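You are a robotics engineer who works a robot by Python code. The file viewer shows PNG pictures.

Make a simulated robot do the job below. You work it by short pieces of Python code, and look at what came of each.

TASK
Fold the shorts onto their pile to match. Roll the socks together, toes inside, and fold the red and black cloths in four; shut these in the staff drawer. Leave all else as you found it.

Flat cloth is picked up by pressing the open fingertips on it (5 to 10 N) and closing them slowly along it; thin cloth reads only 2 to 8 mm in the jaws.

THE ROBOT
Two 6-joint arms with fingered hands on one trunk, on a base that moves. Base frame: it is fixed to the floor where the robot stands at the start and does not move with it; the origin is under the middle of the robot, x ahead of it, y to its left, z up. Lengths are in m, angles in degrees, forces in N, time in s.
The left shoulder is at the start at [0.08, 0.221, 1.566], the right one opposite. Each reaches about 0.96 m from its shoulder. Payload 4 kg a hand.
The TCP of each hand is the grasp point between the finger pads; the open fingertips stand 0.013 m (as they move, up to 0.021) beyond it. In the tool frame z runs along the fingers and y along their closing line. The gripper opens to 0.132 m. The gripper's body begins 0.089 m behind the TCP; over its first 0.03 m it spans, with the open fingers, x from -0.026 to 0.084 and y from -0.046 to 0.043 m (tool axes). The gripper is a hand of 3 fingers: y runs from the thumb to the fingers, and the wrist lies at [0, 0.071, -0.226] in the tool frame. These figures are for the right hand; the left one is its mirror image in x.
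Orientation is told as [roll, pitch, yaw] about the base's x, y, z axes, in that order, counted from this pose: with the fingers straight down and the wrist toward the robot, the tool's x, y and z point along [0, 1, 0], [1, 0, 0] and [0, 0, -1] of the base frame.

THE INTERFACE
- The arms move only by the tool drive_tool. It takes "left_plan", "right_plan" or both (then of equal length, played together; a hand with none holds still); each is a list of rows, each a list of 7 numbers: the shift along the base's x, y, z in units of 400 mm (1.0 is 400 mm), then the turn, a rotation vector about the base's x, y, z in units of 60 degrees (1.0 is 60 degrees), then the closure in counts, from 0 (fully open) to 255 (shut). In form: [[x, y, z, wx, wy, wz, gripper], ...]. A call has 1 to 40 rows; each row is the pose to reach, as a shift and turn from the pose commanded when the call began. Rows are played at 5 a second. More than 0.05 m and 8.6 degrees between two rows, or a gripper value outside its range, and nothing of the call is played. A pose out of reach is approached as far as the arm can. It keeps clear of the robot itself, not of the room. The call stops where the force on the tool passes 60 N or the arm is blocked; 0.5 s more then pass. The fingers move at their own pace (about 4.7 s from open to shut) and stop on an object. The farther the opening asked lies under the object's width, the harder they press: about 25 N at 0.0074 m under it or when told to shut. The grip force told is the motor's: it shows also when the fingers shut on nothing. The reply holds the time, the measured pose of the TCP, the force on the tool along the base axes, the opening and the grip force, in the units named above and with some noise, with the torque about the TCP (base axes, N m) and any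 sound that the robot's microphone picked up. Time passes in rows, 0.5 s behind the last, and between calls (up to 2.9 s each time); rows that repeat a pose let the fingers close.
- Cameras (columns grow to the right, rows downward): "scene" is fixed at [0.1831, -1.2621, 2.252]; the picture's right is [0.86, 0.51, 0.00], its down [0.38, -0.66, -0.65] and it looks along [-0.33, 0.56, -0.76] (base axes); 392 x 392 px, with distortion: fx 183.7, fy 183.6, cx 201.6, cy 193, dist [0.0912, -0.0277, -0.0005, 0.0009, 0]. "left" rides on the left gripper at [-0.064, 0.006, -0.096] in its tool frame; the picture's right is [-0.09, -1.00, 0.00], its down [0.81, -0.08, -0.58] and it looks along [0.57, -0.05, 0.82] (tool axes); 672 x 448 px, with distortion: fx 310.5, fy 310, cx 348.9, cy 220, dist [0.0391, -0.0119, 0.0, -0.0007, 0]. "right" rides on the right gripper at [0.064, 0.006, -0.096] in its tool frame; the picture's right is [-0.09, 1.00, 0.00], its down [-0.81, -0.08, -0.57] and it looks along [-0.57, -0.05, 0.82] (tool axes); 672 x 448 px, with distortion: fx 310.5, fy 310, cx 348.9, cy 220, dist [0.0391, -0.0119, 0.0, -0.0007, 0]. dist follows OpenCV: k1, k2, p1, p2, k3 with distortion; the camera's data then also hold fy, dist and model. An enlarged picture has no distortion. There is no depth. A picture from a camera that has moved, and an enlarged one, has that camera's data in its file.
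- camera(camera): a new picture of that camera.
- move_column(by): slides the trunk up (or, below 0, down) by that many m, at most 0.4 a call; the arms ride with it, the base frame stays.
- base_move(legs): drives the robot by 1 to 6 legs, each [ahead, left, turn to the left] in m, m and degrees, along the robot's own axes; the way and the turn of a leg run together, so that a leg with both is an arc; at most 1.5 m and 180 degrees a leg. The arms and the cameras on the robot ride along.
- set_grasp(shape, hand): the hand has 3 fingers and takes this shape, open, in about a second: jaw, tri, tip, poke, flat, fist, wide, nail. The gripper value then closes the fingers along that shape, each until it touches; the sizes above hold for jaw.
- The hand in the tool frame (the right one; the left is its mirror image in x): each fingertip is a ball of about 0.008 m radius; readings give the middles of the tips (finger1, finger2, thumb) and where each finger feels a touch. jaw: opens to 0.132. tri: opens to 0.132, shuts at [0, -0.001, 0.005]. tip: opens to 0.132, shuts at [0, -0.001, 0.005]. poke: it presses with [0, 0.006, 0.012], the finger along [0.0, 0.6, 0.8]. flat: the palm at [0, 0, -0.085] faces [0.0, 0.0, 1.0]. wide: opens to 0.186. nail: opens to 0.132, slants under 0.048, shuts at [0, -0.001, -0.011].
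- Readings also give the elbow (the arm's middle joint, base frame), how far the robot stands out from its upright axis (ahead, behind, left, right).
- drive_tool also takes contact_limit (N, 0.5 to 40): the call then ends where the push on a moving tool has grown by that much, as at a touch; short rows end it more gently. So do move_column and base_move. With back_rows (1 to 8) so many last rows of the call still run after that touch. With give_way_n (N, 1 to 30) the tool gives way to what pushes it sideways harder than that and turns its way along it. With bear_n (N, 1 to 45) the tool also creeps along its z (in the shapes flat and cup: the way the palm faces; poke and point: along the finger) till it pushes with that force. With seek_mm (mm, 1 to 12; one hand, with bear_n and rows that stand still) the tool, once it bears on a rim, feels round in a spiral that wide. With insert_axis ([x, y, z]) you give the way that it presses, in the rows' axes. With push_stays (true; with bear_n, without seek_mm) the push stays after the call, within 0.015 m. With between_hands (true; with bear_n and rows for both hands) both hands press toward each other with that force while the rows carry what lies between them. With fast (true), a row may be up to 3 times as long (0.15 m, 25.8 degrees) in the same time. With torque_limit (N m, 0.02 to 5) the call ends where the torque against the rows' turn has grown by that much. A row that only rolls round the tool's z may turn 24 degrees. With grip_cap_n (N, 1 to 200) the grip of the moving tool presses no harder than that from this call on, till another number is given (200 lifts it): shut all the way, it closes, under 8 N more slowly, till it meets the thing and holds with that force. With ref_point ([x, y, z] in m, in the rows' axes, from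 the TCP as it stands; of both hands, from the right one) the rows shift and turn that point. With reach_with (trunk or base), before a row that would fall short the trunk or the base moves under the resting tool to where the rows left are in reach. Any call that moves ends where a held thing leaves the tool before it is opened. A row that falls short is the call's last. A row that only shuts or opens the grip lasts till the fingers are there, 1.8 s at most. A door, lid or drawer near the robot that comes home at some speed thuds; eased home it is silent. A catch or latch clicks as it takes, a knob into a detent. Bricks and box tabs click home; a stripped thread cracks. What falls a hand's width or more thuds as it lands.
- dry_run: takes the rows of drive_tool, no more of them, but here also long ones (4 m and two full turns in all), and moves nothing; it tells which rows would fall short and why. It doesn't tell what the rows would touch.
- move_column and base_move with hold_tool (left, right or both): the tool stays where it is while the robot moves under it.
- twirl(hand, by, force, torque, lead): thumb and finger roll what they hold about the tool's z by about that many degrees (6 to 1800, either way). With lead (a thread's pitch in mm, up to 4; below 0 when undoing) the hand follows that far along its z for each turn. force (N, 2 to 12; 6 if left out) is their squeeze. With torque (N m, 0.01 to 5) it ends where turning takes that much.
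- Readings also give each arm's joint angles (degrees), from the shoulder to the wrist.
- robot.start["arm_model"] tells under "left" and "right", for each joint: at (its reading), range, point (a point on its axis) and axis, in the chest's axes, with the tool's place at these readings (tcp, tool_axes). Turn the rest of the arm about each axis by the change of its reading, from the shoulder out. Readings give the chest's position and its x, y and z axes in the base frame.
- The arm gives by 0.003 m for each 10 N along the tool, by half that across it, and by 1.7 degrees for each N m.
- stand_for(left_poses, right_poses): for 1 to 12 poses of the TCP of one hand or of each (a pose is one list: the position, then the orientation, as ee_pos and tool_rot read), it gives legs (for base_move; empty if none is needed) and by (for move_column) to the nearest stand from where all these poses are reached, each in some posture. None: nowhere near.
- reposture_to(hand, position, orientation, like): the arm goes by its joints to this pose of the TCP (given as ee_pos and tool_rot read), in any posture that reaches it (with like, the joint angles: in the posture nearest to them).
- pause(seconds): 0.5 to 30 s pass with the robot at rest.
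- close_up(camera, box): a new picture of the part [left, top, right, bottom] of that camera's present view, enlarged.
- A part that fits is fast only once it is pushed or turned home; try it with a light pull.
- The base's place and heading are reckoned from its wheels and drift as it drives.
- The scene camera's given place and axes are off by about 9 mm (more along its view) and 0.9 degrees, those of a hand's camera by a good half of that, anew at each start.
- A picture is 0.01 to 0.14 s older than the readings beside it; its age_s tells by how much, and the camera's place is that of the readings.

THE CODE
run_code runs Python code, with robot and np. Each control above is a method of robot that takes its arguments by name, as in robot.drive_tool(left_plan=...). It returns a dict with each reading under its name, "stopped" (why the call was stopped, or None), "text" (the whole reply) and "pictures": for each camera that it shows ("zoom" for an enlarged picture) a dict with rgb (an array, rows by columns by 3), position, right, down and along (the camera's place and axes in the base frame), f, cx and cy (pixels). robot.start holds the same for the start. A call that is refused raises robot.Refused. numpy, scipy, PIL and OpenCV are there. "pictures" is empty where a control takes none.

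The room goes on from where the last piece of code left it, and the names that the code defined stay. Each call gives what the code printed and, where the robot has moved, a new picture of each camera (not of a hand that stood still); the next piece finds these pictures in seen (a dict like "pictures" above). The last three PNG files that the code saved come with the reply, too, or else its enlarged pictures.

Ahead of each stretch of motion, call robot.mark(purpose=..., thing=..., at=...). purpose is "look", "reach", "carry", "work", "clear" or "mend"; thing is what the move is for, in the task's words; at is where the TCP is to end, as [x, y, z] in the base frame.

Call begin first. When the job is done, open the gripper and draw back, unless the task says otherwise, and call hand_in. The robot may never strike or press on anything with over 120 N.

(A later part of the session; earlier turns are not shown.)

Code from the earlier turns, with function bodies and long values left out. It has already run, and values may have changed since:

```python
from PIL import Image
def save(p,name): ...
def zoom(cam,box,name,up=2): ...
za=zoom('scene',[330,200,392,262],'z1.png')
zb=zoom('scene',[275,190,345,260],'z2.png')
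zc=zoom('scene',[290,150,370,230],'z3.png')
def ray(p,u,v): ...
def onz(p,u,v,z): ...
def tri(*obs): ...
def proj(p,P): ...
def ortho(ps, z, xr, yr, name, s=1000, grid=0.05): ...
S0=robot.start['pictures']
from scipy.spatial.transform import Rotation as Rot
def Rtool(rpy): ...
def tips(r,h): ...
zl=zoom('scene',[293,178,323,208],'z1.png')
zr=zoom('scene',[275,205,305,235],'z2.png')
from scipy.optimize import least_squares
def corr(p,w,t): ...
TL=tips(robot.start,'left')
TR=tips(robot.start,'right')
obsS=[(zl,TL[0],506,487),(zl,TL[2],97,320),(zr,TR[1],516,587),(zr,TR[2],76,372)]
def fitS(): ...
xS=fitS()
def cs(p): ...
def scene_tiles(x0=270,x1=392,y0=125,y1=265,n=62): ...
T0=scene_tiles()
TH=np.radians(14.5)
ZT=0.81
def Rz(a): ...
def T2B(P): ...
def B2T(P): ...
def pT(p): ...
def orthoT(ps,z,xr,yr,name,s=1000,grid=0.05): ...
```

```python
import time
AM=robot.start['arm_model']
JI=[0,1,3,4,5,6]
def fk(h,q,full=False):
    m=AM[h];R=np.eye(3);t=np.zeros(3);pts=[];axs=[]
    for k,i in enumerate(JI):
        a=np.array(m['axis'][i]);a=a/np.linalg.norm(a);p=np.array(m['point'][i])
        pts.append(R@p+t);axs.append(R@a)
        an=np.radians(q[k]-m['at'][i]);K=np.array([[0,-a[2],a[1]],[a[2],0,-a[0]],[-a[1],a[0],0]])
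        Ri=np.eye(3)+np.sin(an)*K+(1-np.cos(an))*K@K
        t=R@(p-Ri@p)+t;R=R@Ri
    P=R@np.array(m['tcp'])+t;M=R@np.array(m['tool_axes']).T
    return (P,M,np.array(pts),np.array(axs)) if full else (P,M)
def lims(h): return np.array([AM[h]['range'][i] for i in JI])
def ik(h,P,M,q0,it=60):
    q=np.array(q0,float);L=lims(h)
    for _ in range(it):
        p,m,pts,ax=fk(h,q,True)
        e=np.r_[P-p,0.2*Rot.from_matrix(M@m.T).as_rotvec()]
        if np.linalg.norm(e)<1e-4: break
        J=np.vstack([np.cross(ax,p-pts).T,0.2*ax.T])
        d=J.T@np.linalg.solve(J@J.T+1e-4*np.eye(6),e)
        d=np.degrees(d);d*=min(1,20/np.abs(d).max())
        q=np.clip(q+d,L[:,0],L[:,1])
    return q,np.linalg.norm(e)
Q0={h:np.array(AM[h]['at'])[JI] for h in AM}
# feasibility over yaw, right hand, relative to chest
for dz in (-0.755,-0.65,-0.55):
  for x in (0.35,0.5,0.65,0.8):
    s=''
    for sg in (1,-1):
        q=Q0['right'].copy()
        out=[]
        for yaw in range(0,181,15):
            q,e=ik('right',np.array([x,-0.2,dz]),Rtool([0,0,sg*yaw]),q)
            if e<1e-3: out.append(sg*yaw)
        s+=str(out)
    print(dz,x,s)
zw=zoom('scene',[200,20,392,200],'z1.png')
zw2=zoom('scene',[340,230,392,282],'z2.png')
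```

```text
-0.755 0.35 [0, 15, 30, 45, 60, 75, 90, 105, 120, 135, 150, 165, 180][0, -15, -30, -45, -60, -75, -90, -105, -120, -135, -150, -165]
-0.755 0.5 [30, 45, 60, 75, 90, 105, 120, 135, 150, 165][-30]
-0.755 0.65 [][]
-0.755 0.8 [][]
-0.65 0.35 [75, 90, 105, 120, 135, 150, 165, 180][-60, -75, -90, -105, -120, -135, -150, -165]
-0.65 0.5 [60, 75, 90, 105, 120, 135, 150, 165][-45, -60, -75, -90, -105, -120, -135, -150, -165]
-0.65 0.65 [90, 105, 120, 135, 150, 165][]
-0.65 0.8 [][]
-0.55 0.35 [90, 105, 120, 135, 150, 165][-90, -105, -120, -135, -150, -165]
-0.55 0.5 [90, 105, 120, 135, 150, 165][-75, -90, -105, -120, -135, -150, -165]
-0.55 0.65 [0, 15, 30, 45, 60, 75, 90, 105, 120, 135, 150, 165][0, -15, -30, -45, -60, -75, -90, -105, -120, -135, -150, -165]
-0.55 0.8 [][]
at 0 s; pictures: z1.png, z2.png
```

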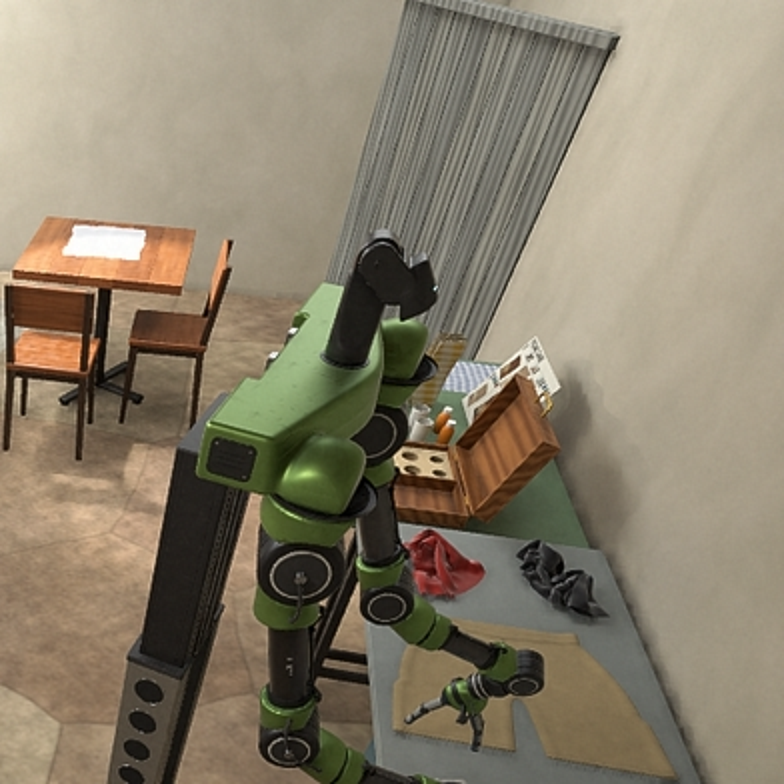

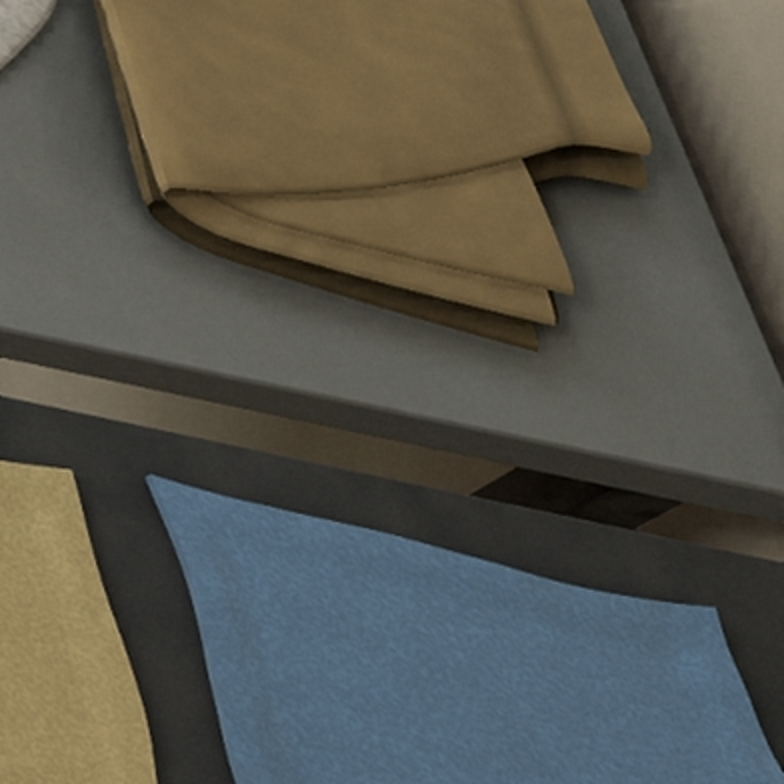

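```python
TH=np.radians(15.6)
H2=('left','right')
ST=dict(robot.start)          # latest readings
CMD={}
def meas(h): return np.array(ST[h+'_ee_pos'],float),Rtool(ST[h+'_tool_rot'])
def sync(hs=H2):
    for h in hs: CMD[h]=meas(h)
sync();GR={'left':0.,'right':0.}
LOG=[]
def upd(r):
    for k,v in r.items():
        if k not in('pictures','text'): ST[k]=v
    LOG.append(r);return r
def ori(yaw,pitch=0,roll=0):
    # table-frame: yaw about z, then 'pitch' leans the fingers toward +x, 'roll' leans them toward +y
    return Rot.from_euler('x',roll,degrees=True).as_matrix()@Rot.from_euler('y',-pitch,degrees=True).as_matrix()@Rtool([0,0,yaw])
def PB(P,M): return T2B(P),Rz(TH)@M
def curT(h): P,M=CMD[h];return B2T(P),Rz(-TH)@M
def chest(): return np.array(ST['chest position'],float),np.array(ST['chest axes'],float).T
def qnow(h): return np.array(ST[h+'_joint angles'],float)[JI]
def cnt(w): return float(np.clip(255*(1-w/0.132),0,255))
def rep(hs=H2):
    print('t',ST['time'],'stopped:',ST.get('stopped'),'base',ST['robot x, y, heading'],'chest z',ST['chest position'][2])
    for h in hs:
        P,M=meas(h);print(' ',h,'T',B2T(P).round(4),'rot',ST[h+'_tool_rot'],'F',ST[h+'_ft_force'],'open',ST[h+'_opening'],'gf',ST[h+'_gripper_force'],'q',qnow(h))
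def bodypts(h,P,M,pts):
    sg=1 if h=='right' else -1
    loc=[([0,0,0.005],.012),([0,.045,-.06],.018),([0,-.045,-.06],.018),([0,0,-.11],.045),([sg*.066,.006,-.098],.02),([0,.035,-.17],.045)]
    L=[(P+M@np.array(a),r) for a,r in loc]
    L+=[(pts[4],.062),(pts[2],.07)]+[(pts[3]+(pts[4]-pts[3])*s,.048) for s in (0,.25,.5,.75)]
    return L
def check(paths,ch=None,q0=None,verbose=True):
    # paths: {h:[(P_base,M_base,g)]}
    c,C=chest() if ch is None else ch
    res={};bp={}
    for h,pa in paths.items():
        q=qnow(h) if q0 is None else q0[h];E=[];Q=[];bp[h]=[]
        for P,M,*_ in pa:
            q,e=ik(h,C.T@(P-c),C.T@M,q);E.append(e);Q.append(q)
            pts=fk(h,q,True)[2]@C.T+c;bp[h].append(bodypts(h,P,M,pts))
        Q=np.array(Q);L=lims(h);res[h]=Q[-1]
        wall=max(B2T(p)[0]+r for b in bp[h] for p,r in b);low=min(p[2]-r for b in bp[h] for p,r in b[1:])
        if verbose: print(h,'n',len(pa),'maxerr %.4f'%max(E),'bad',[i for i,e in enumerate(E) if e>2e-3],'margin',np.minimum(Q-L[:,0],L[:,1]-Q).min(0).round(0),'maxdq %.0f'%(np.abs(np.diff(Q,axis=0)).max() if len(Q)>1 else 0),'wall %.3f low %.3f'%(wall,low),'qend',Q[-1].round(0))
    if len(bp)==2 and verbose:
        print(' arm gap %.3f'%min(np.linalg.norm(p-p2)-r-r2 for a,b in zip(bp['left'],bp['right']) for p,r in a for p2,r2 in b))
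    return res
def torows(h,pa):
    P0,M0=CMD[h]
    return [[float(x) for x in np.r_[(P-P0)/0.4,np.degrees(Rot.from_matrix(M@M0.T).as_rotvec())/60,np.clip(g,0,255)]] for P,M,g in pa]
def play(paths,dry=False,**kw):
    n=len(next(iter(paths.values())));k=int(np.ceil(n/40));m=int(np.ceil(n/k))
    for s in range(0,n,m):
        a={h+'_plan':torows(h,pa[s:s+m]) for h,pa in paths.items()}
        if dry:
            print(robot.dry_run(**a)['text']);continue
        r=upd(robot.drive_tool(**a,**kw))
        for h,pa in paths.items():
            P,M,g=pa[s:s+m][-1];GR[h]=g;Pm,Mm=meas(h)
            if r['stopped'] or 'bear_n' in kw or 'give_way_n' in kw or np.linalg.norm(Pm-P)>0.004 or Rot.from_matrix(M@Mm.T).magnitude()>0.03: CMD[h]=(Pm,Mm)
            else: CMD[h]=(P,M)
        if r['stopped']: print('STOP',r['stopped']);break
    return None if dry else r
def ease(n,a=0.25):
    t=np.linspace(0,1,2001);v=np.minimum(1,np.minimum(t,1-t)/a+0.25);s=np.cumsum(v);s=(s-s[0])/(s[-1]-s[0])
    return np.interp(np.arange(1,n+1)/n,t,s)
def resample(dense,step=0.035,ang=7.0,n=None,a=0.2):
    # dense: {h:[(P,M,g)]} same length incl. start
    d=0
    for h,pa in dense.items():
        dp=np.array([np.linalg.norm(pa[i+1][0]-pa[i][0])/step for i in range(len(pa)-1)])
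        dr=np.array([np.degrees(Rot.from_matrix(pa[i+1][1]@pa[i][1].T).magnitude())/ang for i in range(len(pa)-1)])
        d=np.maximum(d,np.maximum(dp,dr))
    s=np.r_[0,np.cumsum(d+1e-6)]
    nn=max(1,int(np.ceil(s[-1]*1.19)));n=max(n or 0,nn)
    idx=np.interp(ease(n,a)*s[-1],s,np.arange(len(s)));out={}
    for h,pa in dense.items():
        o=[]
        for x in idx:
            i=min(int(x),len(pa)-2);f=x-i;A,B=pa[i],pa[i+1]
            o.append((A[0]+(B[0]-A[0])*f,Rot.from_rotvec(Rot.from_matrix(B[1]@A[1].T).as_rotvec()*f).as_matrix()@A[1],A[2]+(B[2]-A[2])*f))
        out[h]=o
    return out
def spline(h,wps,N=24,smooth=True):
    # wps: list of (P_T, M_T, g) ; starts at the commanded pose
    from scipy.interpolate import PchipInterpolator as PC
    W=[(CMD[h][0],CMD[h][1],GR[h])]
    for P,M,g in wps:
        W.append((T2B(P) if P is not None else W[-1][0],Rz(TH)@M if M is not None else W[-1][1],W[-1][2] if g is None else g))
    t=np.arange(len(W));tt=np.linspace(0,len(W)-1,N*(len(W)-1)+1);X=np.array([B2T(w[0]) for w in W])
    Ps=T2B(PC(t,X)(tt) if smooth and len(W)>2 else np.stack([np.interp(tt,t,X[:,k]) for k in range(3)],1));o=[]
    for x,P in zip(tt,Ps):
        i=min(int(x),len(W)-2);f=x-i;A,B=W[i],W[i+1]
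        o.append((P,Rot.from_rotvec(Rot.from_matrix(B[1]@A[1].T).as_rotvec()*f).as_matrix()@A[1],A[2]+(B[2]-A[2])*f))
    return o
def plan(step=0.035,ang=7.0,n=None,smooth=True,**w): return resample({h:spline(h,x,smooth=smooth) for h,x in w.items()},step,ang,n)
def mark(purpose,thing,P): robot.mark(purpose=purpose,thing=thing,at=[float(x) for x in T2B(P)])
def chest_at(x,y,hd,z):
    C=Rz(TH+np.radians(hd));return T2B([x,y,z]),C
_=orthoT([cs(p) for p in T0],ZT,(0.38,1.16),(0.15,0.8),'o1.png',s=1400)
# stand for the first fold
for bx,cz in ((0.25,1.30),(0.28,1.33),(0.30,1.36)):
    ch=chest_at(bx,0.46,0,cz);print(bx,cz)
    pa={'right':[(*PB([x,0.25,z],ori(155,p)),0) for x,z,p in((1.06,.83,0),(.95,1.04,10),(.755,1.11,20),(.55,1.04,30),(.45,.84,40))],
        'left':[(*PB([x,0.68,z],ori(-155,p)),0) for x,z,p in((.94,.83,0),(.88,.95,10),(.755,1.0,20),(.62,.95,30),(.57,.84,40))]}
    check(pa,ch,{'right':np.array([0,40,40,0,-40,150.]),'left':np.array([0,40,40,0,-40,-150.])})
q=Q0['right'].copy()
for yaw in range(0,166,15):
    q,e=ik('right',np.array([0.38,-0.15,-0.72]),Rtool([0,0,yaw]),q);print(yaw,q.round(),round(e,4))
```

```text
0.25 1.3
right n 5 maxerr 0.3118 bad [0, 1, 2, 3, 4] margin [ 92.   0.   0. 139.   4.   0.] maxdq 91 wall 1.119 low 0.842 qend [ 15. -66. 140.  -1.  18. 172.]
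left n 5 maxerr 0.0851 bad [3] margin [75. 13.  0. 85. 26. 15.] maxdq 59 wall 0.999 low 0.842 qend [-32. -53. 137. -79. -48. -77.]
 arm gap 0.263
0.28 1.33
right n 5 maxerr 0.2347 bad [0, 1, 2, 3, 4] margin [ 81.   0.   0. 140.   6.   0.] maxdq 84 wall 1.119 low 0.842 qend [ 26. -66. 136. -14.  26. 172.]
left n 5 maxerr 0.0667 bad [3] margin [49. 10.  0. 83. 31. 17.] maxdq 61 wall 0.999 low 0.842 qend [-58. -56. 132. -81. -72. -64.]
 arm gap 0.264
0.3 1.36
right n 5 maxerr 0.1790 bad [0, 1, 2, 3, 4] margin [ 84.   0.   0. 140.  11.   0.] maxdq 80 wall 1.119 low 0.842 qend [ 23. -66. 128.  -8.  29. 172.]
left n 5 maxerr 0.0308 bad [3] margin [14. 11.  0. 92. 11. 19.] maxdq 71 wall 0.999 low 0.842 qend [ -93.  -55.  127.  -72. -104.  -52.]
 arm gap 0.263
0 [ -11.    3.   72.    8. -115.   12.] 0.0
15 [ -14.    3.   72.   -1. -115.   -2.] 0.0023
30 [ -16.    3.   72.  -10. -114.  -15.] 0.0
45 [ -19.    2.   74.  -18. -112.  -27.] 0.0
60 [ -21.    0.   75.  -25. -108.  -39.] 0.0
75 [ -24.   -2.   78.  -31. -102.  -51.] 0.0
90 [-25.  -4.  80. -36. -95. -62.] 0.0
105 [-26.  -7.  83. -39. -87. -73.] 0.0
120 [-26. -10.  86. -41. -77. -84.] 0.0001
135 [-26. -12.  88. -41. -67. -96.] 0.0001
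150 [ -24.  -15.   90.  -39.  -56. -110.] 0.0
165 [ -21.  -16.   92.  -32.  -46. -128.] 0.0
at 0 s; pictures: o1.png
```

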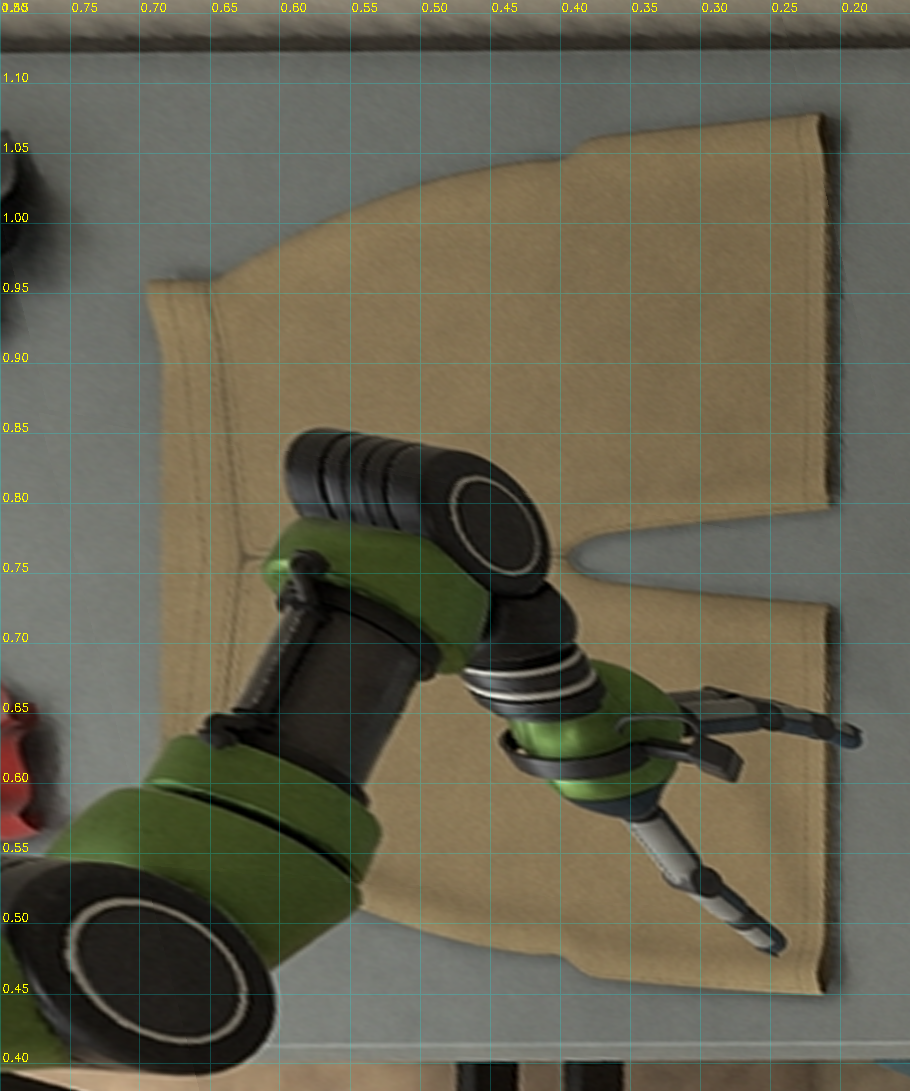

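```python
SEED={'right':np.array([-15,20,60,-35,-45,-120.]),'left':np.array([15,20,60,35,-45,120.])}
for bx,cz,pe in ((0.25,1.30,20),(0.28,1.33,20),(0.30,1.36,20),(0.30,1.36,0),(0.33,1.42,10),(0.33,1.42,25)):
    ch=chest_at(bx,0.44,0,cz);print(bx,cz,pe)
    pa={'right':[(*PB([x,0.235,z],ori(160,p*pe)),0) for x,z,p in((1.06,.83,0),(.95,1.02,.25),(.755,1.09,.5),(.55,1.02,.75),(.45,.84,1))],
        'left':[(*PB([x,0.66,z],ori(-160,p*pe)),0) for x,z,p in((.94,.83,0),(.88,.95,.25),(.755,.98,.5),(.62,.95,.75),(.57,.84,1))]}
    check(pa,ch,SEED)
# base outline from the right camera
for uv in [(268,70),(255,10),(240,105),(130,122),(52,93)]:
    print([onz(S0['right'],*uv,z).round(3) for z in (0.15,0.2,0.25)])
zw=zoom('scene',[200,130,290,265],'z1.png')
```

```text
0.25 1.3 20
right n 5 maxerr 0.1991 bad [2, 3, 4] margin [  0.   8.   0. 111.   0.   3.] maxdq 94 wall 1.120 low 0.864 qend [-107.  -58.  147.  -53. -115.  -61.]
left n 5 maxerr 0.1916 bad [0, 1, 2, 3, 4] margin [ 92.  26.   0. 134.  18.   0.] maxdq 29 wall 1.000 low 0.863 qend [-15. -40. 147. -30. -56. 172.]
 arm gap 0.237
0.28 1.33 20
right n 5 maxerr 0.2379 bad [3, 4] margin [  0.  11.   0. 121.   0.   5.] maxdq 100 wall 1.120 low 0.864 qend [-107.  -55.  143.  -43. -115.  -40.]
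left n 5 maxerr 0.2385 bad [0, 1, 2, 3, 4] margin [ 84.  23.   0. 125.  22.   0.] maxdq 32 wall 1.000 low 0.864 qend [-23. -43. 146. -39. -56. 172.]
 arm gap 0.241
0.3 1.36 20
right n 5 maxerr 0.2135 bad [3, 4] margin [  0.   8.   0. 122.   0.   7.] maxdq 99 wall 1.120 low 0.864 qend [-107.  -52.  138.  -35. -115.  -27.]
left n 5 maxerr 0.2820 bad [0, 1, 2, 3, 4] margin [ 74.  22.   0. 117.  27.   0.] maxdq 32 wall 1.000 low 0.864 qend [-33. -44. 142. -47. -60. 172.]
 arm gap 0.215
0.3 1.36 0
right n 5 maxerr 0.1485 bad [2, 3] margin [ 26.   8.   0. 125.   0.   4.] maxdq 74 wall 1.120 low 0.872 qend [-81. -58. 144. -39. -94. -79.]
left n 5 maxerr 0.1547 bad [0, 1, 2, 3, 4] margin [ 96.  29.   0. 144.  16.   0.] maxdq 26 wall 1.000 low 0.872 qend [-11. -37. 140. -20. -69. 172.]
 arm gap 0.242
0.33 1.42 10
right n 5 maxerr 0.1314 bad [3, 4] margin [  0.  10.   0. 125.   0.  10.] maxdq 103 wall 1.120 low 0.872 qend [-107.  -50.  130.  -21. -115.  -19.]
left n 5 maxerr 0.2630 bad [0, 1, 2, 3, 4] margin [ 79.  23.   0. 125.  32.   0.] maxdq 30 wall 1.000 low 0.872 qend [-28. -43. 134. -39. -58. 172.]
 arm gap 0.223
0.33 1.42 25
right n 5 maxerr 0.1795 bad [2, 3, 4] margin [  0.   5.   0. 106.   0.  13.] maxdq 82 wall 1.120 low 0.859 qend [-107.  -44.  124.  -24. -115.   -5.]
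left n 5 maxerr 0.3819 bad [0, 1, 2, 3, 4] margin [ 45.  22.   0. 101.  37.   0.] maxdq 43 wall 1.000 low 0.859 qend [-62. -39. 131. -63. -78. 172.]
 arm gap 0.129
[array([ 0.207, -0.162,  0.15 ]), array([ 0.219, -0.154,  0.2  ]), array([ 0.232, -0.147,  0.25 ])]
[array([ 0.208, -0.048,  0.15 ]), array([ 0.22 , -0.048,  0.2  ]), array([ 0.233, -0.048,  0.25 ])]
[array([ 0.119, -0.232,  0.15 ]), array([ 0.137, -0.221,  0.2  ]), array([ 0.155, -0.209,  0.25 ])]
[array([-0.167, -0.251,  0.15 ]), array([-0.131, -0.238,  0.2  ]), array([-0.095, -0.225,  0.25 ])]
[array([-0.314, -0.17 ,  0.15 ]), array([-0.269, -0.162,  0.2  ]), array([-0.223, -0.154,  0.25 ])]
at 0 s; pictures: z1.png
```

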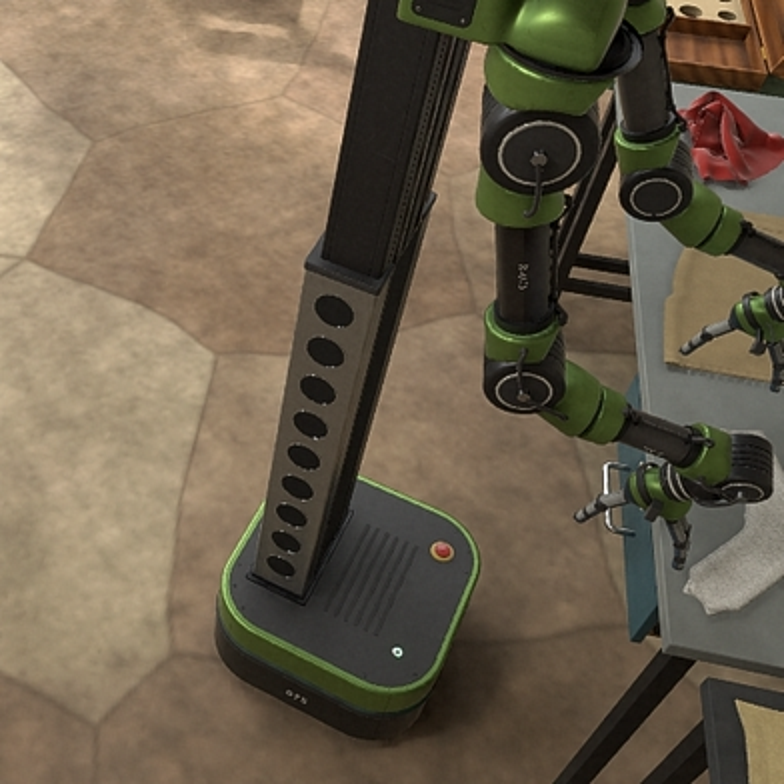

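```python
SEED={h:np.array([-15,20,60,-35,-45,-120.]) for h in H2}
def jdense(h,qs,g,N=30,ch=None):
    from scipy.interpolate import PchipInterpolator as PC
    c,C=chest() if ch is None else ch
    Q=np.array([qnow(h)]+list(qs));t=np.arange(len(Q));tt=np.linspace(0,len(Q)-1,N*(len(Q)-1)+1)
    QQ=PC(t,Q)(tt) if len(Q)>2 else Q[0]+np.outer(tt,Q[1]-Q[0])
    p0,m0=fk(h,Q[0]);dP=CMD[h][0]-(c+C@p0);dR=Rot.from_matrix(CMD[h][1]@(C@m0).T).as_rotvec();o=[]
    for k,q in enumerate(QQ):
        f=k/(len(QQ)-1);p,m=fk(h,q)
        o.append((c+C@p+dP*(1-f),Rot.from_rotvec(dR*(1-f)).as_matrix()@C@m,GR[h]+(g-GR[h])*f))
    return o
def ikT(h,P,M,seed=None,ch=None):
    c,C=chest() if ch is None else ch
    Pb,Mb=PB(P,M);q,e=ik(h,C.T@(Pb-c),C.T@Mb,SEED[h] if seed is None else seed,120)
    if e>1e-3: print('IK FAIL',h,P,round(e,4),q.round())
    return q
for bx,cz in ((0.30,1.36),(0.33,1.38)):
    print('far')
    pa={'right':[(*PB([x,0.235,z],ori(160,p)),0) for x,z,p in((.92,.96,0),(1.06,.83,0),(1.0,.98,5),(.86,1.08,10))],
        'left':[(*PB([x,0.66,z],ori(-160,p)),0) for x,z,p in((.85,.96,0),(.94,.83,0),(.91,.92,5),(.86,.96,10))]}
    check(pa,chest_at(bx,0.44,0,cz),SEED)
    print('near')
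    pa={'right':[(*PB([x,0.235,z],ori(160,p)),0) for x,z,p in((.64,1.08,10),(.53,.98,20),(.45,.84,30))],
        'left':[(*PB([x,0.66,z],ori(-160,p)),0) for x,z,p in((.64,.96,10),(.60,.92,20),(.57,.84,30))]}
    check(pa,chest_at(bx-.22,0.44,0,cz),SEED)
ch=chest_at(0.33,0.44,0,1.38)
qr=ikT('right',[.93,.235,.95],ori(160),ch=ch);ql=ikT('left',[.87,.66,.95],ori(-160),ch=ch)
print(qr,ql)
pa=resample({'right':jdense('right',[qr],cnt(.05)),'left':jdense('left',[ql],cnt(.05))})
check(pa)
for h in H2: print(np.array([p[0] for p in pa[h]])[::3].round(3))
play(pa,dry=True)
```

```text
far
right n 4 maxerr 0.0001 bad [] margin [101.  82.  20. 145.  15.   9.] maxdq 56 wall 1.120 low 0.872 qend [  -6.   20.  127.  -18. -100. -163.]
left n 4 maxerr 0.0000 bad [] margin [103.  73.  27. 148.  24.  10.] maxdq 32 wall 1.000 low 0.872 qend [  -4.    7.  120.  -16.  -80. -159.]
 arm gap 0.259
near
right n 3 maxerr 0.0001 bad [] margin [ 89.  26.   5. 109.  15.   9.] maxdq 44 wall 0.689 low 0.853 qend [ -18.  -40.  129.  -55.  -37. -108.]
left n 3 maxerr 0.0000 bad [] margin [101.  45.  21. 131.  35.  13.] maxdq 27 wall 0.689 low 0.853 qend [  -6.  -21.  118.  -33.  -34. -134.]
 arm gap 0.264
far
right n 4 maxerr 0.0001 bad [] margin [100.  80.  15. 145.  16.   9.] maxdq 52 wall 1.120 low 0.872 qend [  -7.   14.  132.  -18.  -99. -163.]
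left n 4 maxerr 0.0000 bad [] margin [103.  67.  24. 148.  26.  11.] maxdq 32 wall 1.000 low 0.872 qend [  -4.    1.  123.  -16.  -78. -158.]
 arm gap 0.259
near
right n 3 maxerr 0.0000 bad [] margin [83. 22.  3. 99. 16.  9.] maxdq 54 wall 0.689 low 0.853 qend [-24. -44. 127. -65. -39. -95.]
left n 3 maxerr 0.0000 bad [] margin [100.  40.  19. 125.  37.  14.] maxdq 27 wall 0.689 low 0.853 qend [  -7.  -26.  118.  -39.  -31. -127.]
 arm gap 0.264
[  -5.07469734   16.86165722  103.87606296  -15.91442027  -83.88076687
 -158.55200033] [  -3.51555999    8.42909263  115.54007436  -14.86357607  -86.64937109
 -160.65727113]
right n 31 maxerr 0.0001 bad [] margin [ 91.  74.  43. 148.   2.  13.] maxdq 6 wall 0.580 low 0.891 qend [  -5.   17.  104.  -16.  -84. -159.]
left n 31 maxerr 0.0001 bad [] margin [ 95.  74.  31. 149.   2.  11.] maxdq 5 wall 0.672 low 0.908 qend [  -4.    8.  116.  -15.  -87. -161.]
 arm gap 0.218
[[0.475 0.313 0.866]
 [0.498 0.296 0.88 ]
 [0.525 0.269 0.906]
 [0.543 0.244 0.935]
 [0.551 0.223 0.966]
 [0.552 0.207 0.997]
 [0.549 0.199 1.027]
 [0.545 0.198 1.056]
 [0.542 0.204 1.086]
 [0.542 0.214 1.116]
 [0.543 0.221 1.134]]
[[ 0.407 -0.106  0.85 ]
 [ 0.438 -0.09   0.865]
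 [ 0.479 -0.07   0.895]
 [ 0.51  -0.057  0.929]
 [ 0.532 -0.052  0.965]
 [ 0.547 -0.058  0.998]
 [ 0.558 -0.074  1.028]
 [ 0.568 -0.101  1.056]
 [ 0.581 -0.139  1.085]
 [ 0.595 -0.18   1.115]
 [ 0.603 -0.204  1.134]]
every row is in reach
left fingertips at the last pose, as now bent (base frame): [[0.468, 0.206, 1.13], [0.476, 0.184, 1.13], [0.612, 0.246, 1.131]]
right fingertips at the last pose, as now bent (base frame): [[0.528, -0.191, 1.13], [0.536, -0.168, 1.13], [0.672, -0.23, 1.131]]
at 0 s; pictures: scene
```

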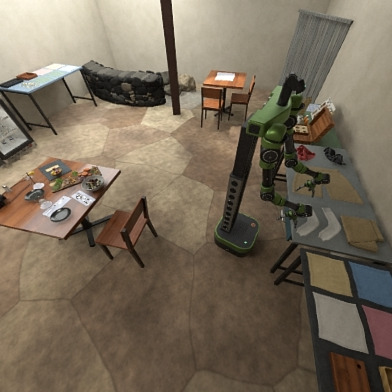

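```python
mz=min((P+M@np.array([x,y,0.005]))[2]-0.008 for h in H2 for P,M,g in pa[h] for x,y in((.012,.074),(-.012,.074),(0,-.075)))
print('lowest tip',mz)
assert mz>0.828
def baseT():
    x,y,hd=ST['robot x, y, heading'];p=B2T([x,y,0]);return p[0],p[1],hd-np.degrees(TH)
def leg_to(x,y,hd,frm=None):
    x0,y0,h0=baseT() if frm is None else frm
    d=Rz(-np.radians(h0))@np.array([x-x0,y-y0,0]);a=np.radians(hd-h0)
    if abs(a)>1e-4:
        V=np.array([[np.sin(a),-(1-np.cos(a))],[1-np.cos(a),np.sin(a)]])/a
        d=np.linalg.solve(V,d[:2])
    return [float(d[0]),float(d[1]),float(hd-h0)]
def base(legs,**kw):
    r=upd(robot.base_move(legs=legs,**kw));sync();print('base T',np.round(baseT(),4),r['stopped']);return r
def column(by,**kw):
    r=upd(robot.move_column(by=float(by),**kw));sync();return r
mark('reach','shorts',[.93,.235,.95])
r=play(pa);rep();print(r['text'])
print(leg_to(0.31,0.44,0))
```

```text
lowest tip 0.8358049906152656
t 7.7 stopped: None base [-0.0019, -0.0006, -0.3] chest z 1.5654
  left T [0.581  0.0666 1.1354] rot [0.1, -0.2, -160.1] F [-0.2, 0.2, -0.4] open 0.0508 gf 0.0 q [  -3.5    8.1  116.5  -14.6  -87.1 -160.9]
  right T [ 0.5245 -0.3592  1.1347] rot [0.2, -0.2, 159.9] F [0.0, 0.4, -0.3] open 0.051 gf 0.1 q [  -5.1   16.5  104.8  -16.   -84.4 -158.7]
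time: 7.7
left_ee_pos: [0.5417, 0.2204, 1.1354]
left_tool_rot: [0.1, -0.2, -160.1]
left_ft_force: [-0.2, 0.2, -0.4]
left_torque: [-0.04, -0.05, 0.0]
left_opening: 0.0508
left_gripper_force: 0.0
left_shape: jaw
left_fingertips: [[-0.0127, 0.0332, 0.0044], [0.0121, 0.0334, 0.0055], [0.0004, -0.0336, 0.0043]]
left_joint angles: [-3.5, 8.1, 0.0, 116.5, -14.6, -87.1, -160.9]
left_elbow: [0.17, 0.215, 1.2]
right_ee_pos: [0.6018, -0.2049, 1.1347]
right_tool_rot: [0.2, -0.2, 159.9]
right_ft_force: [0.0, 0.4, -0.3]
right_torque: [-0.06, 0.01, -0.02]
right_opening: 0.051
right_gripper_force: 0.1
right_shape: jaw
right_fingertips: [[0.0115, 0.0344, 0.0052], [-0.0113, 0.0341, 0.0042], [-0.0003, -0.0342, 0.0038]]
right_joint angles: [-5.1, 16.5, 0.0, 104.8, -16.0, -84.4, -158.7]
right_elbow: [0.222, -0.208, 1.217]
left joints allow a turn about the tool's z of: [10.0, -60.0]
right joints allow a turn about the tool's z of: [70.0, -10.0]
trunk travel left (down, up): [-0.818, 0.022]
robot x, y, heading: [-0.0019, -0.0006, -0.3]
stands out: [0.67, 0.29, 0.31, 0.3]
chest position: [0.0039, 0.0001, 1.5654]
chest axes: [[1.0, 0.0, -0.0025], [0.0, 1.0, -0.0001], [0.0025, 0.0001, 1.0]]
[0.2489256662849844, 0.4805291247128189, 15.9]
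at 8 s; pictures: scene, right, left
```

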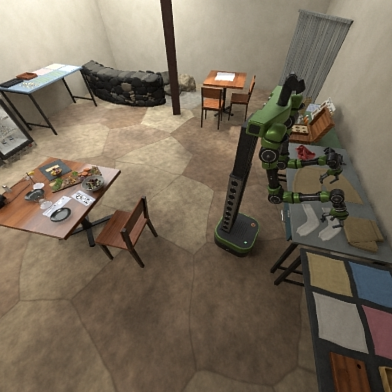

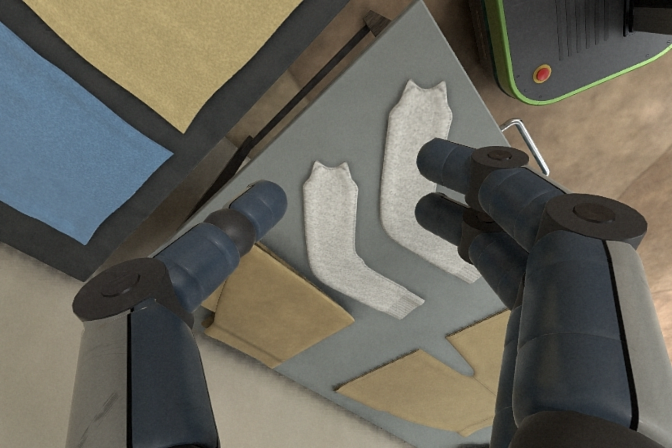

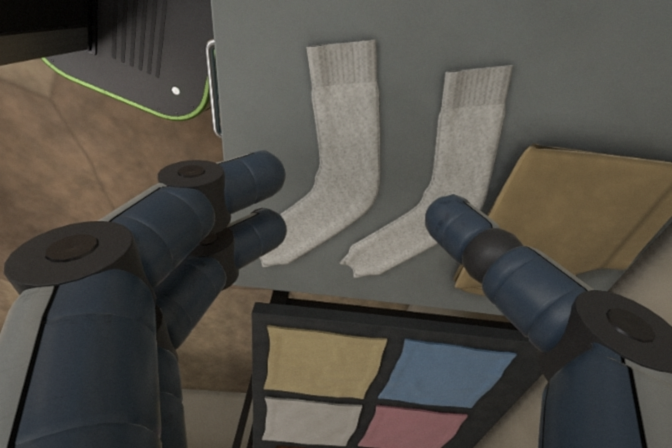

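```python
S1={k:dict(v) for k,v in seen.items()};ST1=dict(ST)
def big(p,name,up=2):
    im=Image.fromarray(p['rgb'].astype(np.uint8));im.resize((im.width*up,im.height*up),Image.BICUBIC).save(name);q=dict(p);q['up']=up;return q
L1=big(S1['left'],'z1.png');R1=big(S1['right'],'z2.png')
zs1=zoom('scene',[280,180,360,260],'z3.png',up=3)
```

```text
at 8 s; pictures: z1.png, z2.png, z3.png
```

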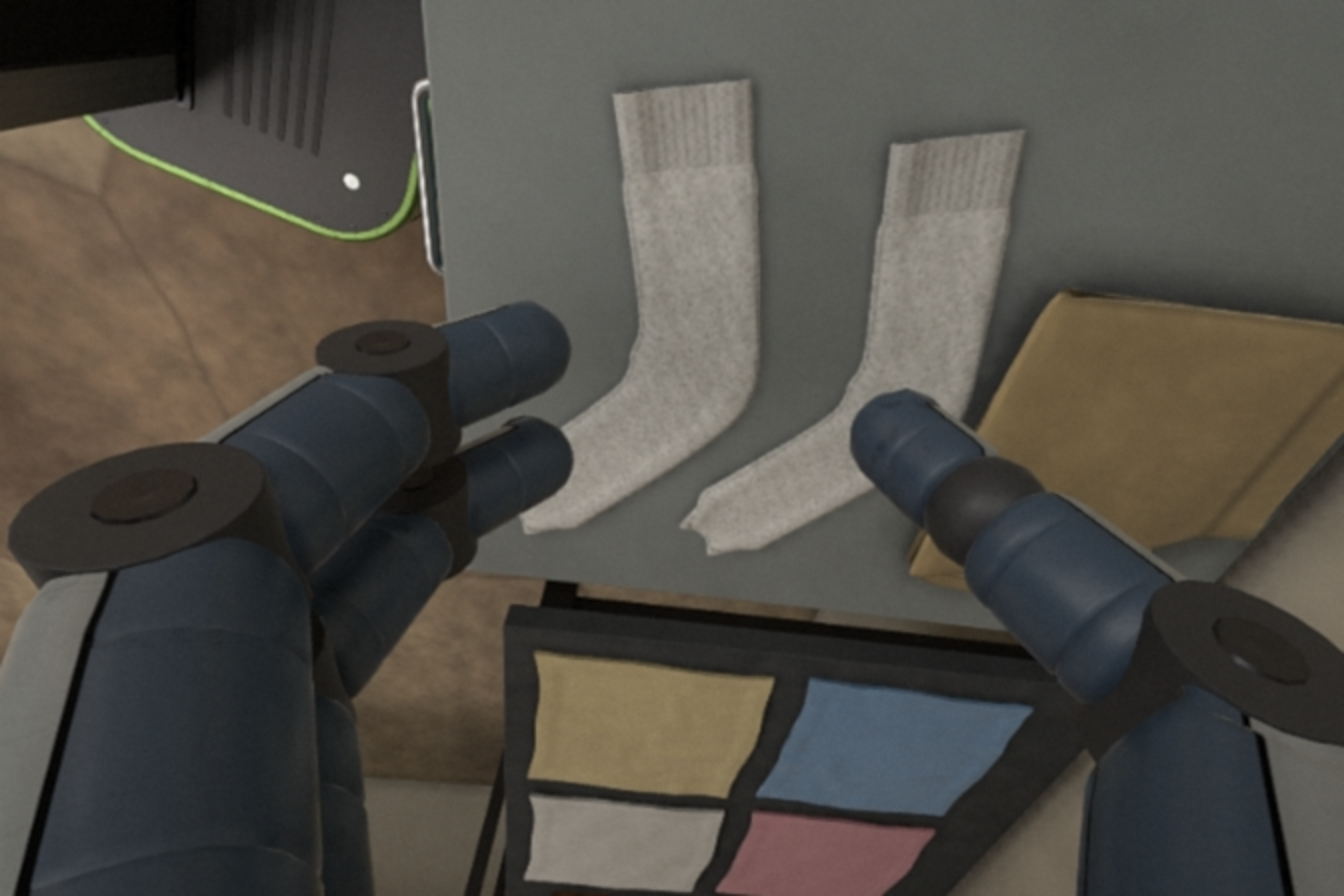

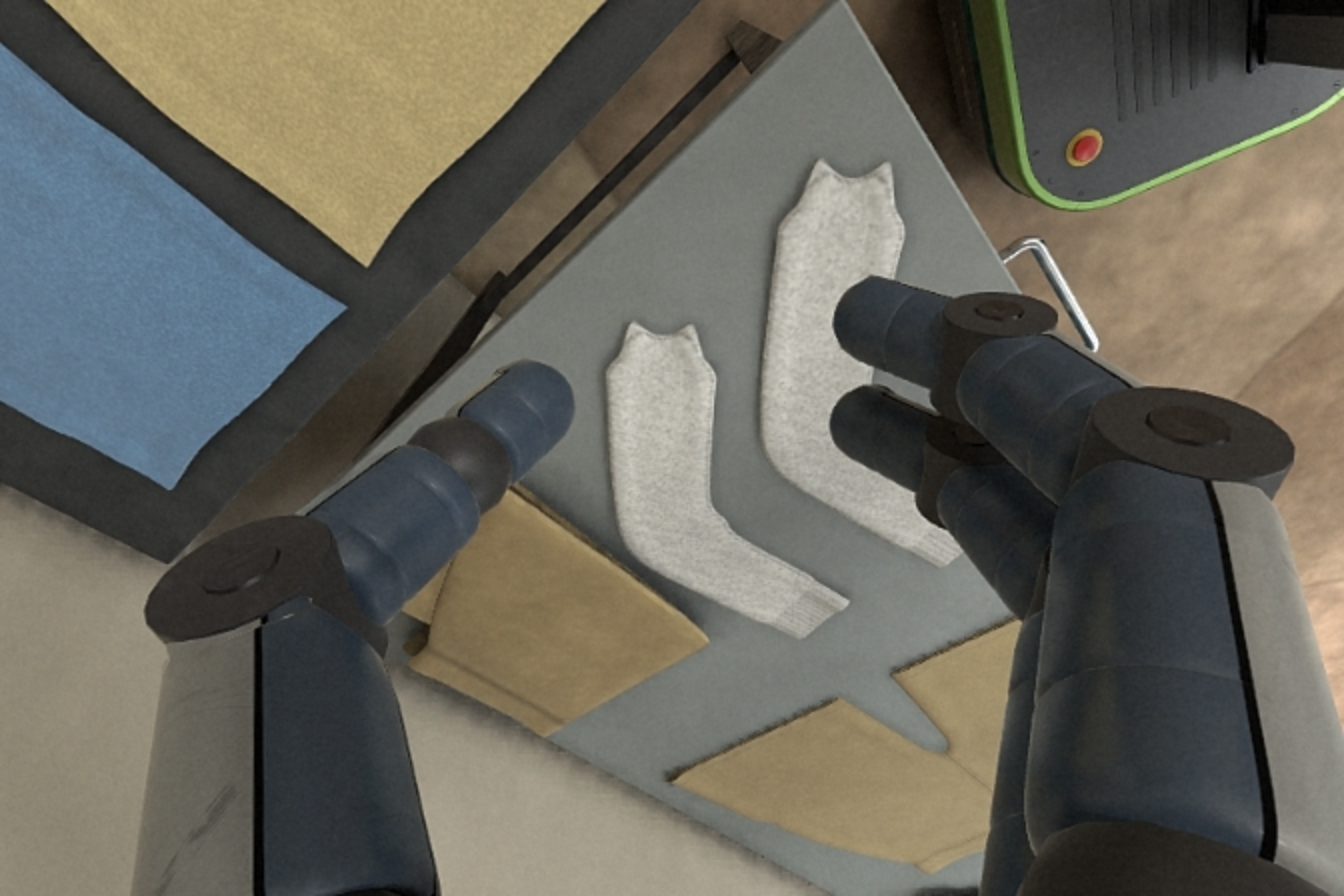

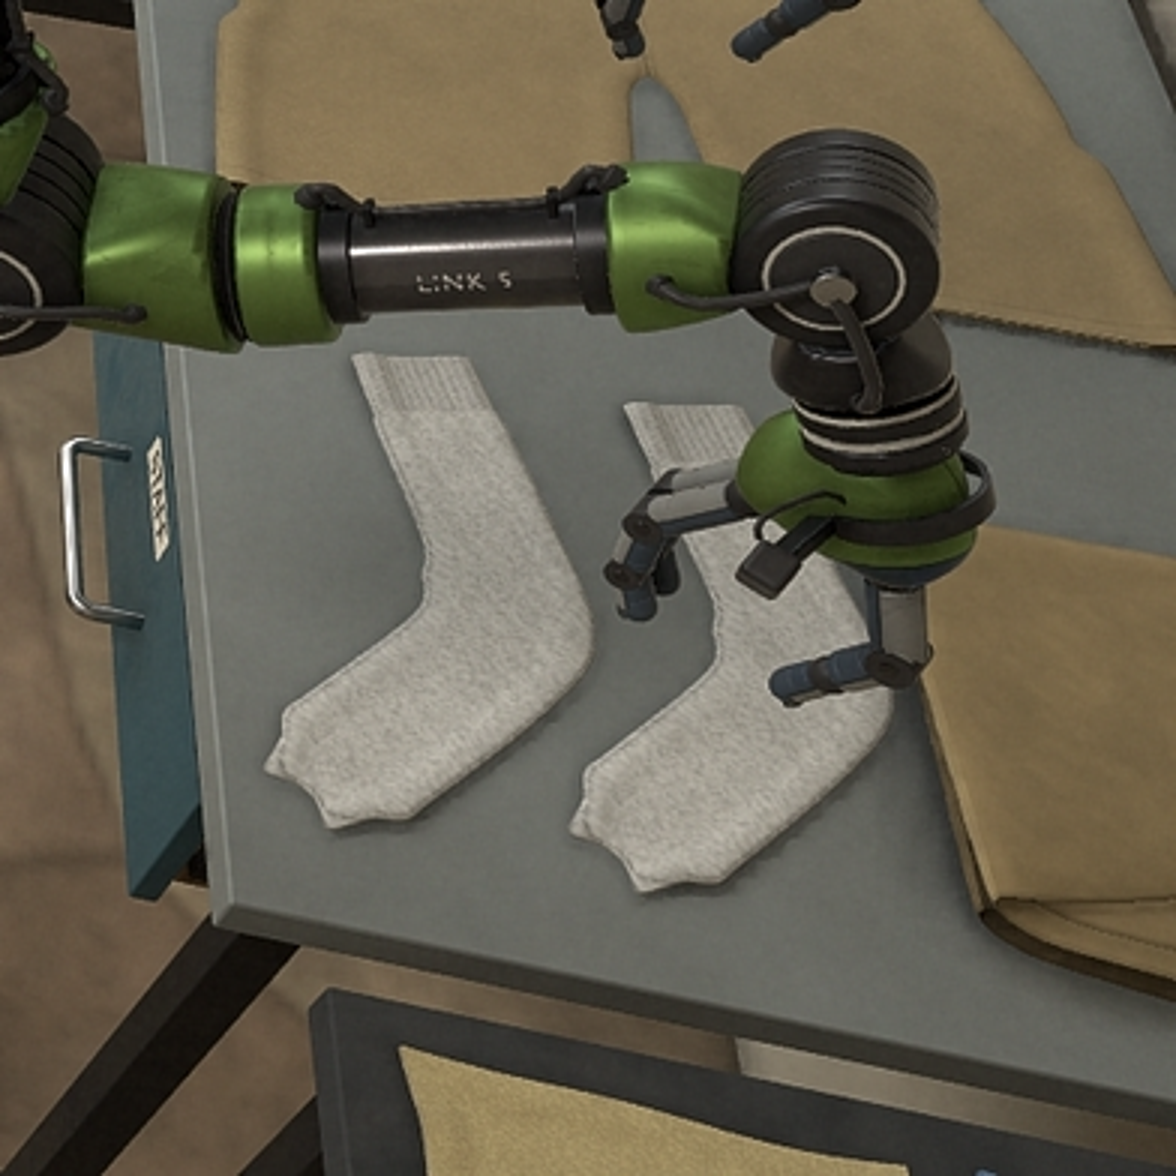

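```python
def hcorr(p,st,h,x):
    M=Rtool(st[h+'_tool_rot']);return corr(p,M@x[:3],M@x[3:])
views={'zs1':(zs1,'s',None),'za':(za,'s',None),'zc':(zc,'s',None),'zw2':(zw2,'s',None),'zl':(zl,'s',None),'zr':(zr,'s',None),
       'L1':(L1,'left',ST1),'R1':(R1,'right',ST1),'L0':(S0['left'],'left',robot.start),'R0':(S0['right'],'right',robot.start)}
F={'a1':[('zs1',265,770),('R1',888,162)],'a2':[('zs1',333,829),('R1',820,159),('L1',526,533)],'a3':[('zs1',352,354),('L1',613,95)],
'a4':[('zs1',468,357),('L1',750,80),('R1',946,567)],'b1':[('zs1',570,829),('R1',692,323),('L1',681,526)],'b2':[('zs1',643,892),('R1',632,321),('L1',709,555)],
'b3':[('zs1',624,404),('R1',849,602),('L1',890,144)],'b4':[('zs1',742,406),('R1',801,638),('L1',1024,130)],
'y1':[('zs1',399,1046),('L1',535,651)],'y2':[('R1',368,268),('L1',774,677),('zw2',73,469)],'u1':[('R1',346,308),('L1',808,679),('zw2',148,476)],
'u2':[('R1',172,490),('L1',1032,707),('zw2',716,607)],'hemfar':[('R1',672,777),('zc',710,526)],'crotch':[('R1',946,751),('zs1',645,76)],
'hemnear':[('L0',527,189),('zc',52,413)],'hi1':[('R1',838,699),('zc',409,479)],'hi2':[('R1',894,675),('zc',334,465)],
'p_nl':[('R1',709,640),('L1',1062,293),('za',163,190)],'p_fl':[('R1',545,737),('za',568,261)],'p_fr':[('R1',410,664),('za',663,498)],
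'handle_r':[('R1',1033,243),('zs1',75,606),('L1',434,266)],'handle_l':[('R1',1093,347),('zs1',68,445),('L1',419,88)]}
TL1=tips(ST1,'left');TR1=tips(ST1,'right')
KN=[('zl',TL[0],506,487),('zl',TL[2],97,320),('zr',TR[1],516,587),('zr',TR[2],76,372),
('zs1',TR1[0],636,603),('zs1',TR1[2],786,685),('zs1',TL1[1],627,42),('zs1',TL1[2],747,43),
('L1',TL1[0],526,346),('L1',TL1[1],535,455),('L1',TL1[2],895,433),('R1',TR1[0],875,317),('R1',TR1[1],868,422),('R1',TR1[2],533,402)]
names=list(F)
def V(n,x):
    p,k,st=views[n]
    return corr(p,x[0:3],x[3:6]) if k=='s' else hcorr(p,st,k,x[6:12] if k=='left' else x[12:18])
def resB(x):
    Vs={n:V(n,x) for n in views};r=[]
    for i,n in enumerate(names):
        P=x[18+3*i:21+3*i]
        for vn,u,v in F[n]:
            o,d=ray(Vs[vn],u,v);r+=list(np.cross(d,P-o)/(0.004 if n[:2] in('p_','ha') else 0.0015))
    for vn,P,u,v in KN:
        o,d=ray(Vs[vn],u,v);r+=list(np.cross(d,P-o)/0.0012)
    return np.r_[r,x[:3]/np.radians(.7),x[3:6]/.009,x[6:9]/np.radians(.45),x[9:12]/.005,x[12:15]/np.radians(.45),x[15:18]/.005]
x0=np.r_[xS,np.zeros(12)]
x0=np.r_[x0,np.concatenate([tri(*[(V(vn,x0),u,v) for vn,u,v in F[n]])[0] for n in names])]
s=least_squares(resB,x0,loss='soft_l1');XB=s.x
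print('rms',np.sqrt(np.mean(s.fun**2)),np.abs(s.fun).max())
for k in range(3): print(np.degrees(XB[6*k:6*k+3]).round(2),XB[6*k+3:6*k+6].round(4))
for i,n in enumerate(names): print(n,B2T(XB[18+3*i:21+3*i]).round(4))
xS=XB[:6]
HX={'left':XB[6:12],'right':XB[12:18]}
def ch_(p,h,st=None): return hcorr(p,ST if st is None else st,h,HX[h])
```

```text
rms 0.3884536360413381 1.7242293395056485
[ 0.79  0.15 -1.06] [ 0.0012  0.0101 -0.0015]
[ 0.05  0.02 -0.01] [0.002  0.0027 0.0053]
[0.11 0.1  0.22] [-0.0019 -0.0001 -0.0086]
a1 [ 0.4458 -0.2625  0.8043]
a2 [ 0.4779 -0.2944  0.8071]
a3 [0.5252 0.0736 0.8103]
a4 [0.6014 0.0941 0.8062]
b1 [ 0.615  -0.2622  0.8058]
b2 [ 0.6477 -0.2942  0.8065]
b3 [0.6959 0.075  0.8074]
b4 [0.7725 0.095  0.8034]
y1 [ 0.4923 -0.4378  0.8283]
y2 [ 0.7453 -0.4422  0.8268]
u1 [ 0.7809 -0.437   0.8279]
u2 [ 1.0346 -0.4417  0.8276]
hemfar [1.0999 0.2412 0.7847]
crotch [0.7672 0.4092 0.7975]
hemnear [0.4513 0.2138 0.8094]
hi1 [0.8044 0.2152 0.8025]
hi2 [0.7275 0.2099 0.8086]
p_nl [0.832  0.0092 0.8258]
p_fl [1.0955 0.0148 0.8251]
p_fr [ 1.0939 -0.1737  0.8255]
handle_r [ 0.3766 -0.0937  0.7038]
handle_l [0.3766 0.0394 0.7035]
at 8 s; pictures: none, as the robot has not moved
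```

```python
ZT=0.804
mark('reach','shorts',[.92,.235,.94])
base([leg_to(0.31,0.45,0)])
column(-0.195);rep()
def top(xr,yr,name='o1.png',z=None,s=1200,n=62,grid=0.05):
    z=ZT+0.004 if z is None else z
    p0=cs(S0['scene']);C=T2B([[x,y,z] for x in xr for y in yr]);u,v=proj(p0,C)
    x0,x1,y0,y1=max(0,u.min()-2),min(392,u.max()+2),max(0,v.min()-2),min(392,v.max()+2)
    x0=min(x0,392-n);x1=max(x1,x0+n);y1=max(y1,y0+n)
    ps=[]
    for x in np.linspace(x0,x1-n,max(1,int(np.ceil((x1-x0-3)/(n-3))))):
        for y in np.linspace(y0,y1-n,max(1,int(np.ceil((y1-y0-3)/(n-3))))):
            ps.append(cs(robot.close_up(camera='scene',box=[int(x),int(y),int(x)+n,int(y)+n])['pictures']['zoom']))
    orthoT(ps,z,xr,yr,name,s,grid);return ps
def hcam(h): return ch_(robot.camera(camera=h)['pictures'][h],h)
def htop(h,xr,yr,name,z=None,s=1500,grid=0.05):
    p=hcam(h);orthoT(p,ZT+0.004 if z is None else z,xr,yr,name,s,grid);return p
pr=htop('right',(0.65,1.15),(0.1,0.8),'o1.png',s=1300)
pl=htop('left',(0.65,1.15),(0.1,0.8),'o2.png',s=1300)
zs2=zoom('scene',[300,140,380,220],'z3.png',up=3)
```

```text
base T [0.3054 0.4453 0.9   ] None
t 13.5 stopped: None base [0.1717, 0.5091, 16.4] chest z 1.3706
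  left T [0.8439 0.6715 0.9407] rot [0.1, -0.2, -143.7] F [0.4, 0.5, 0.3] open 0.0508 gf 0.1 q [  -3.6    8.2  116.4  -14.7  -87.2 -160.8]
  right T [0.9101 0.2478 0.9403] rot [0.2, -0.2, 176.4] F [-0.5, -0.1, 0.5] open 0.051 gf 0.0 q [  -5.1   16.5  104.8  -16.   -84.4 -158.7]
at 14 s; pictures: scene, right, left, o1.png, o2.png, z3.png
```

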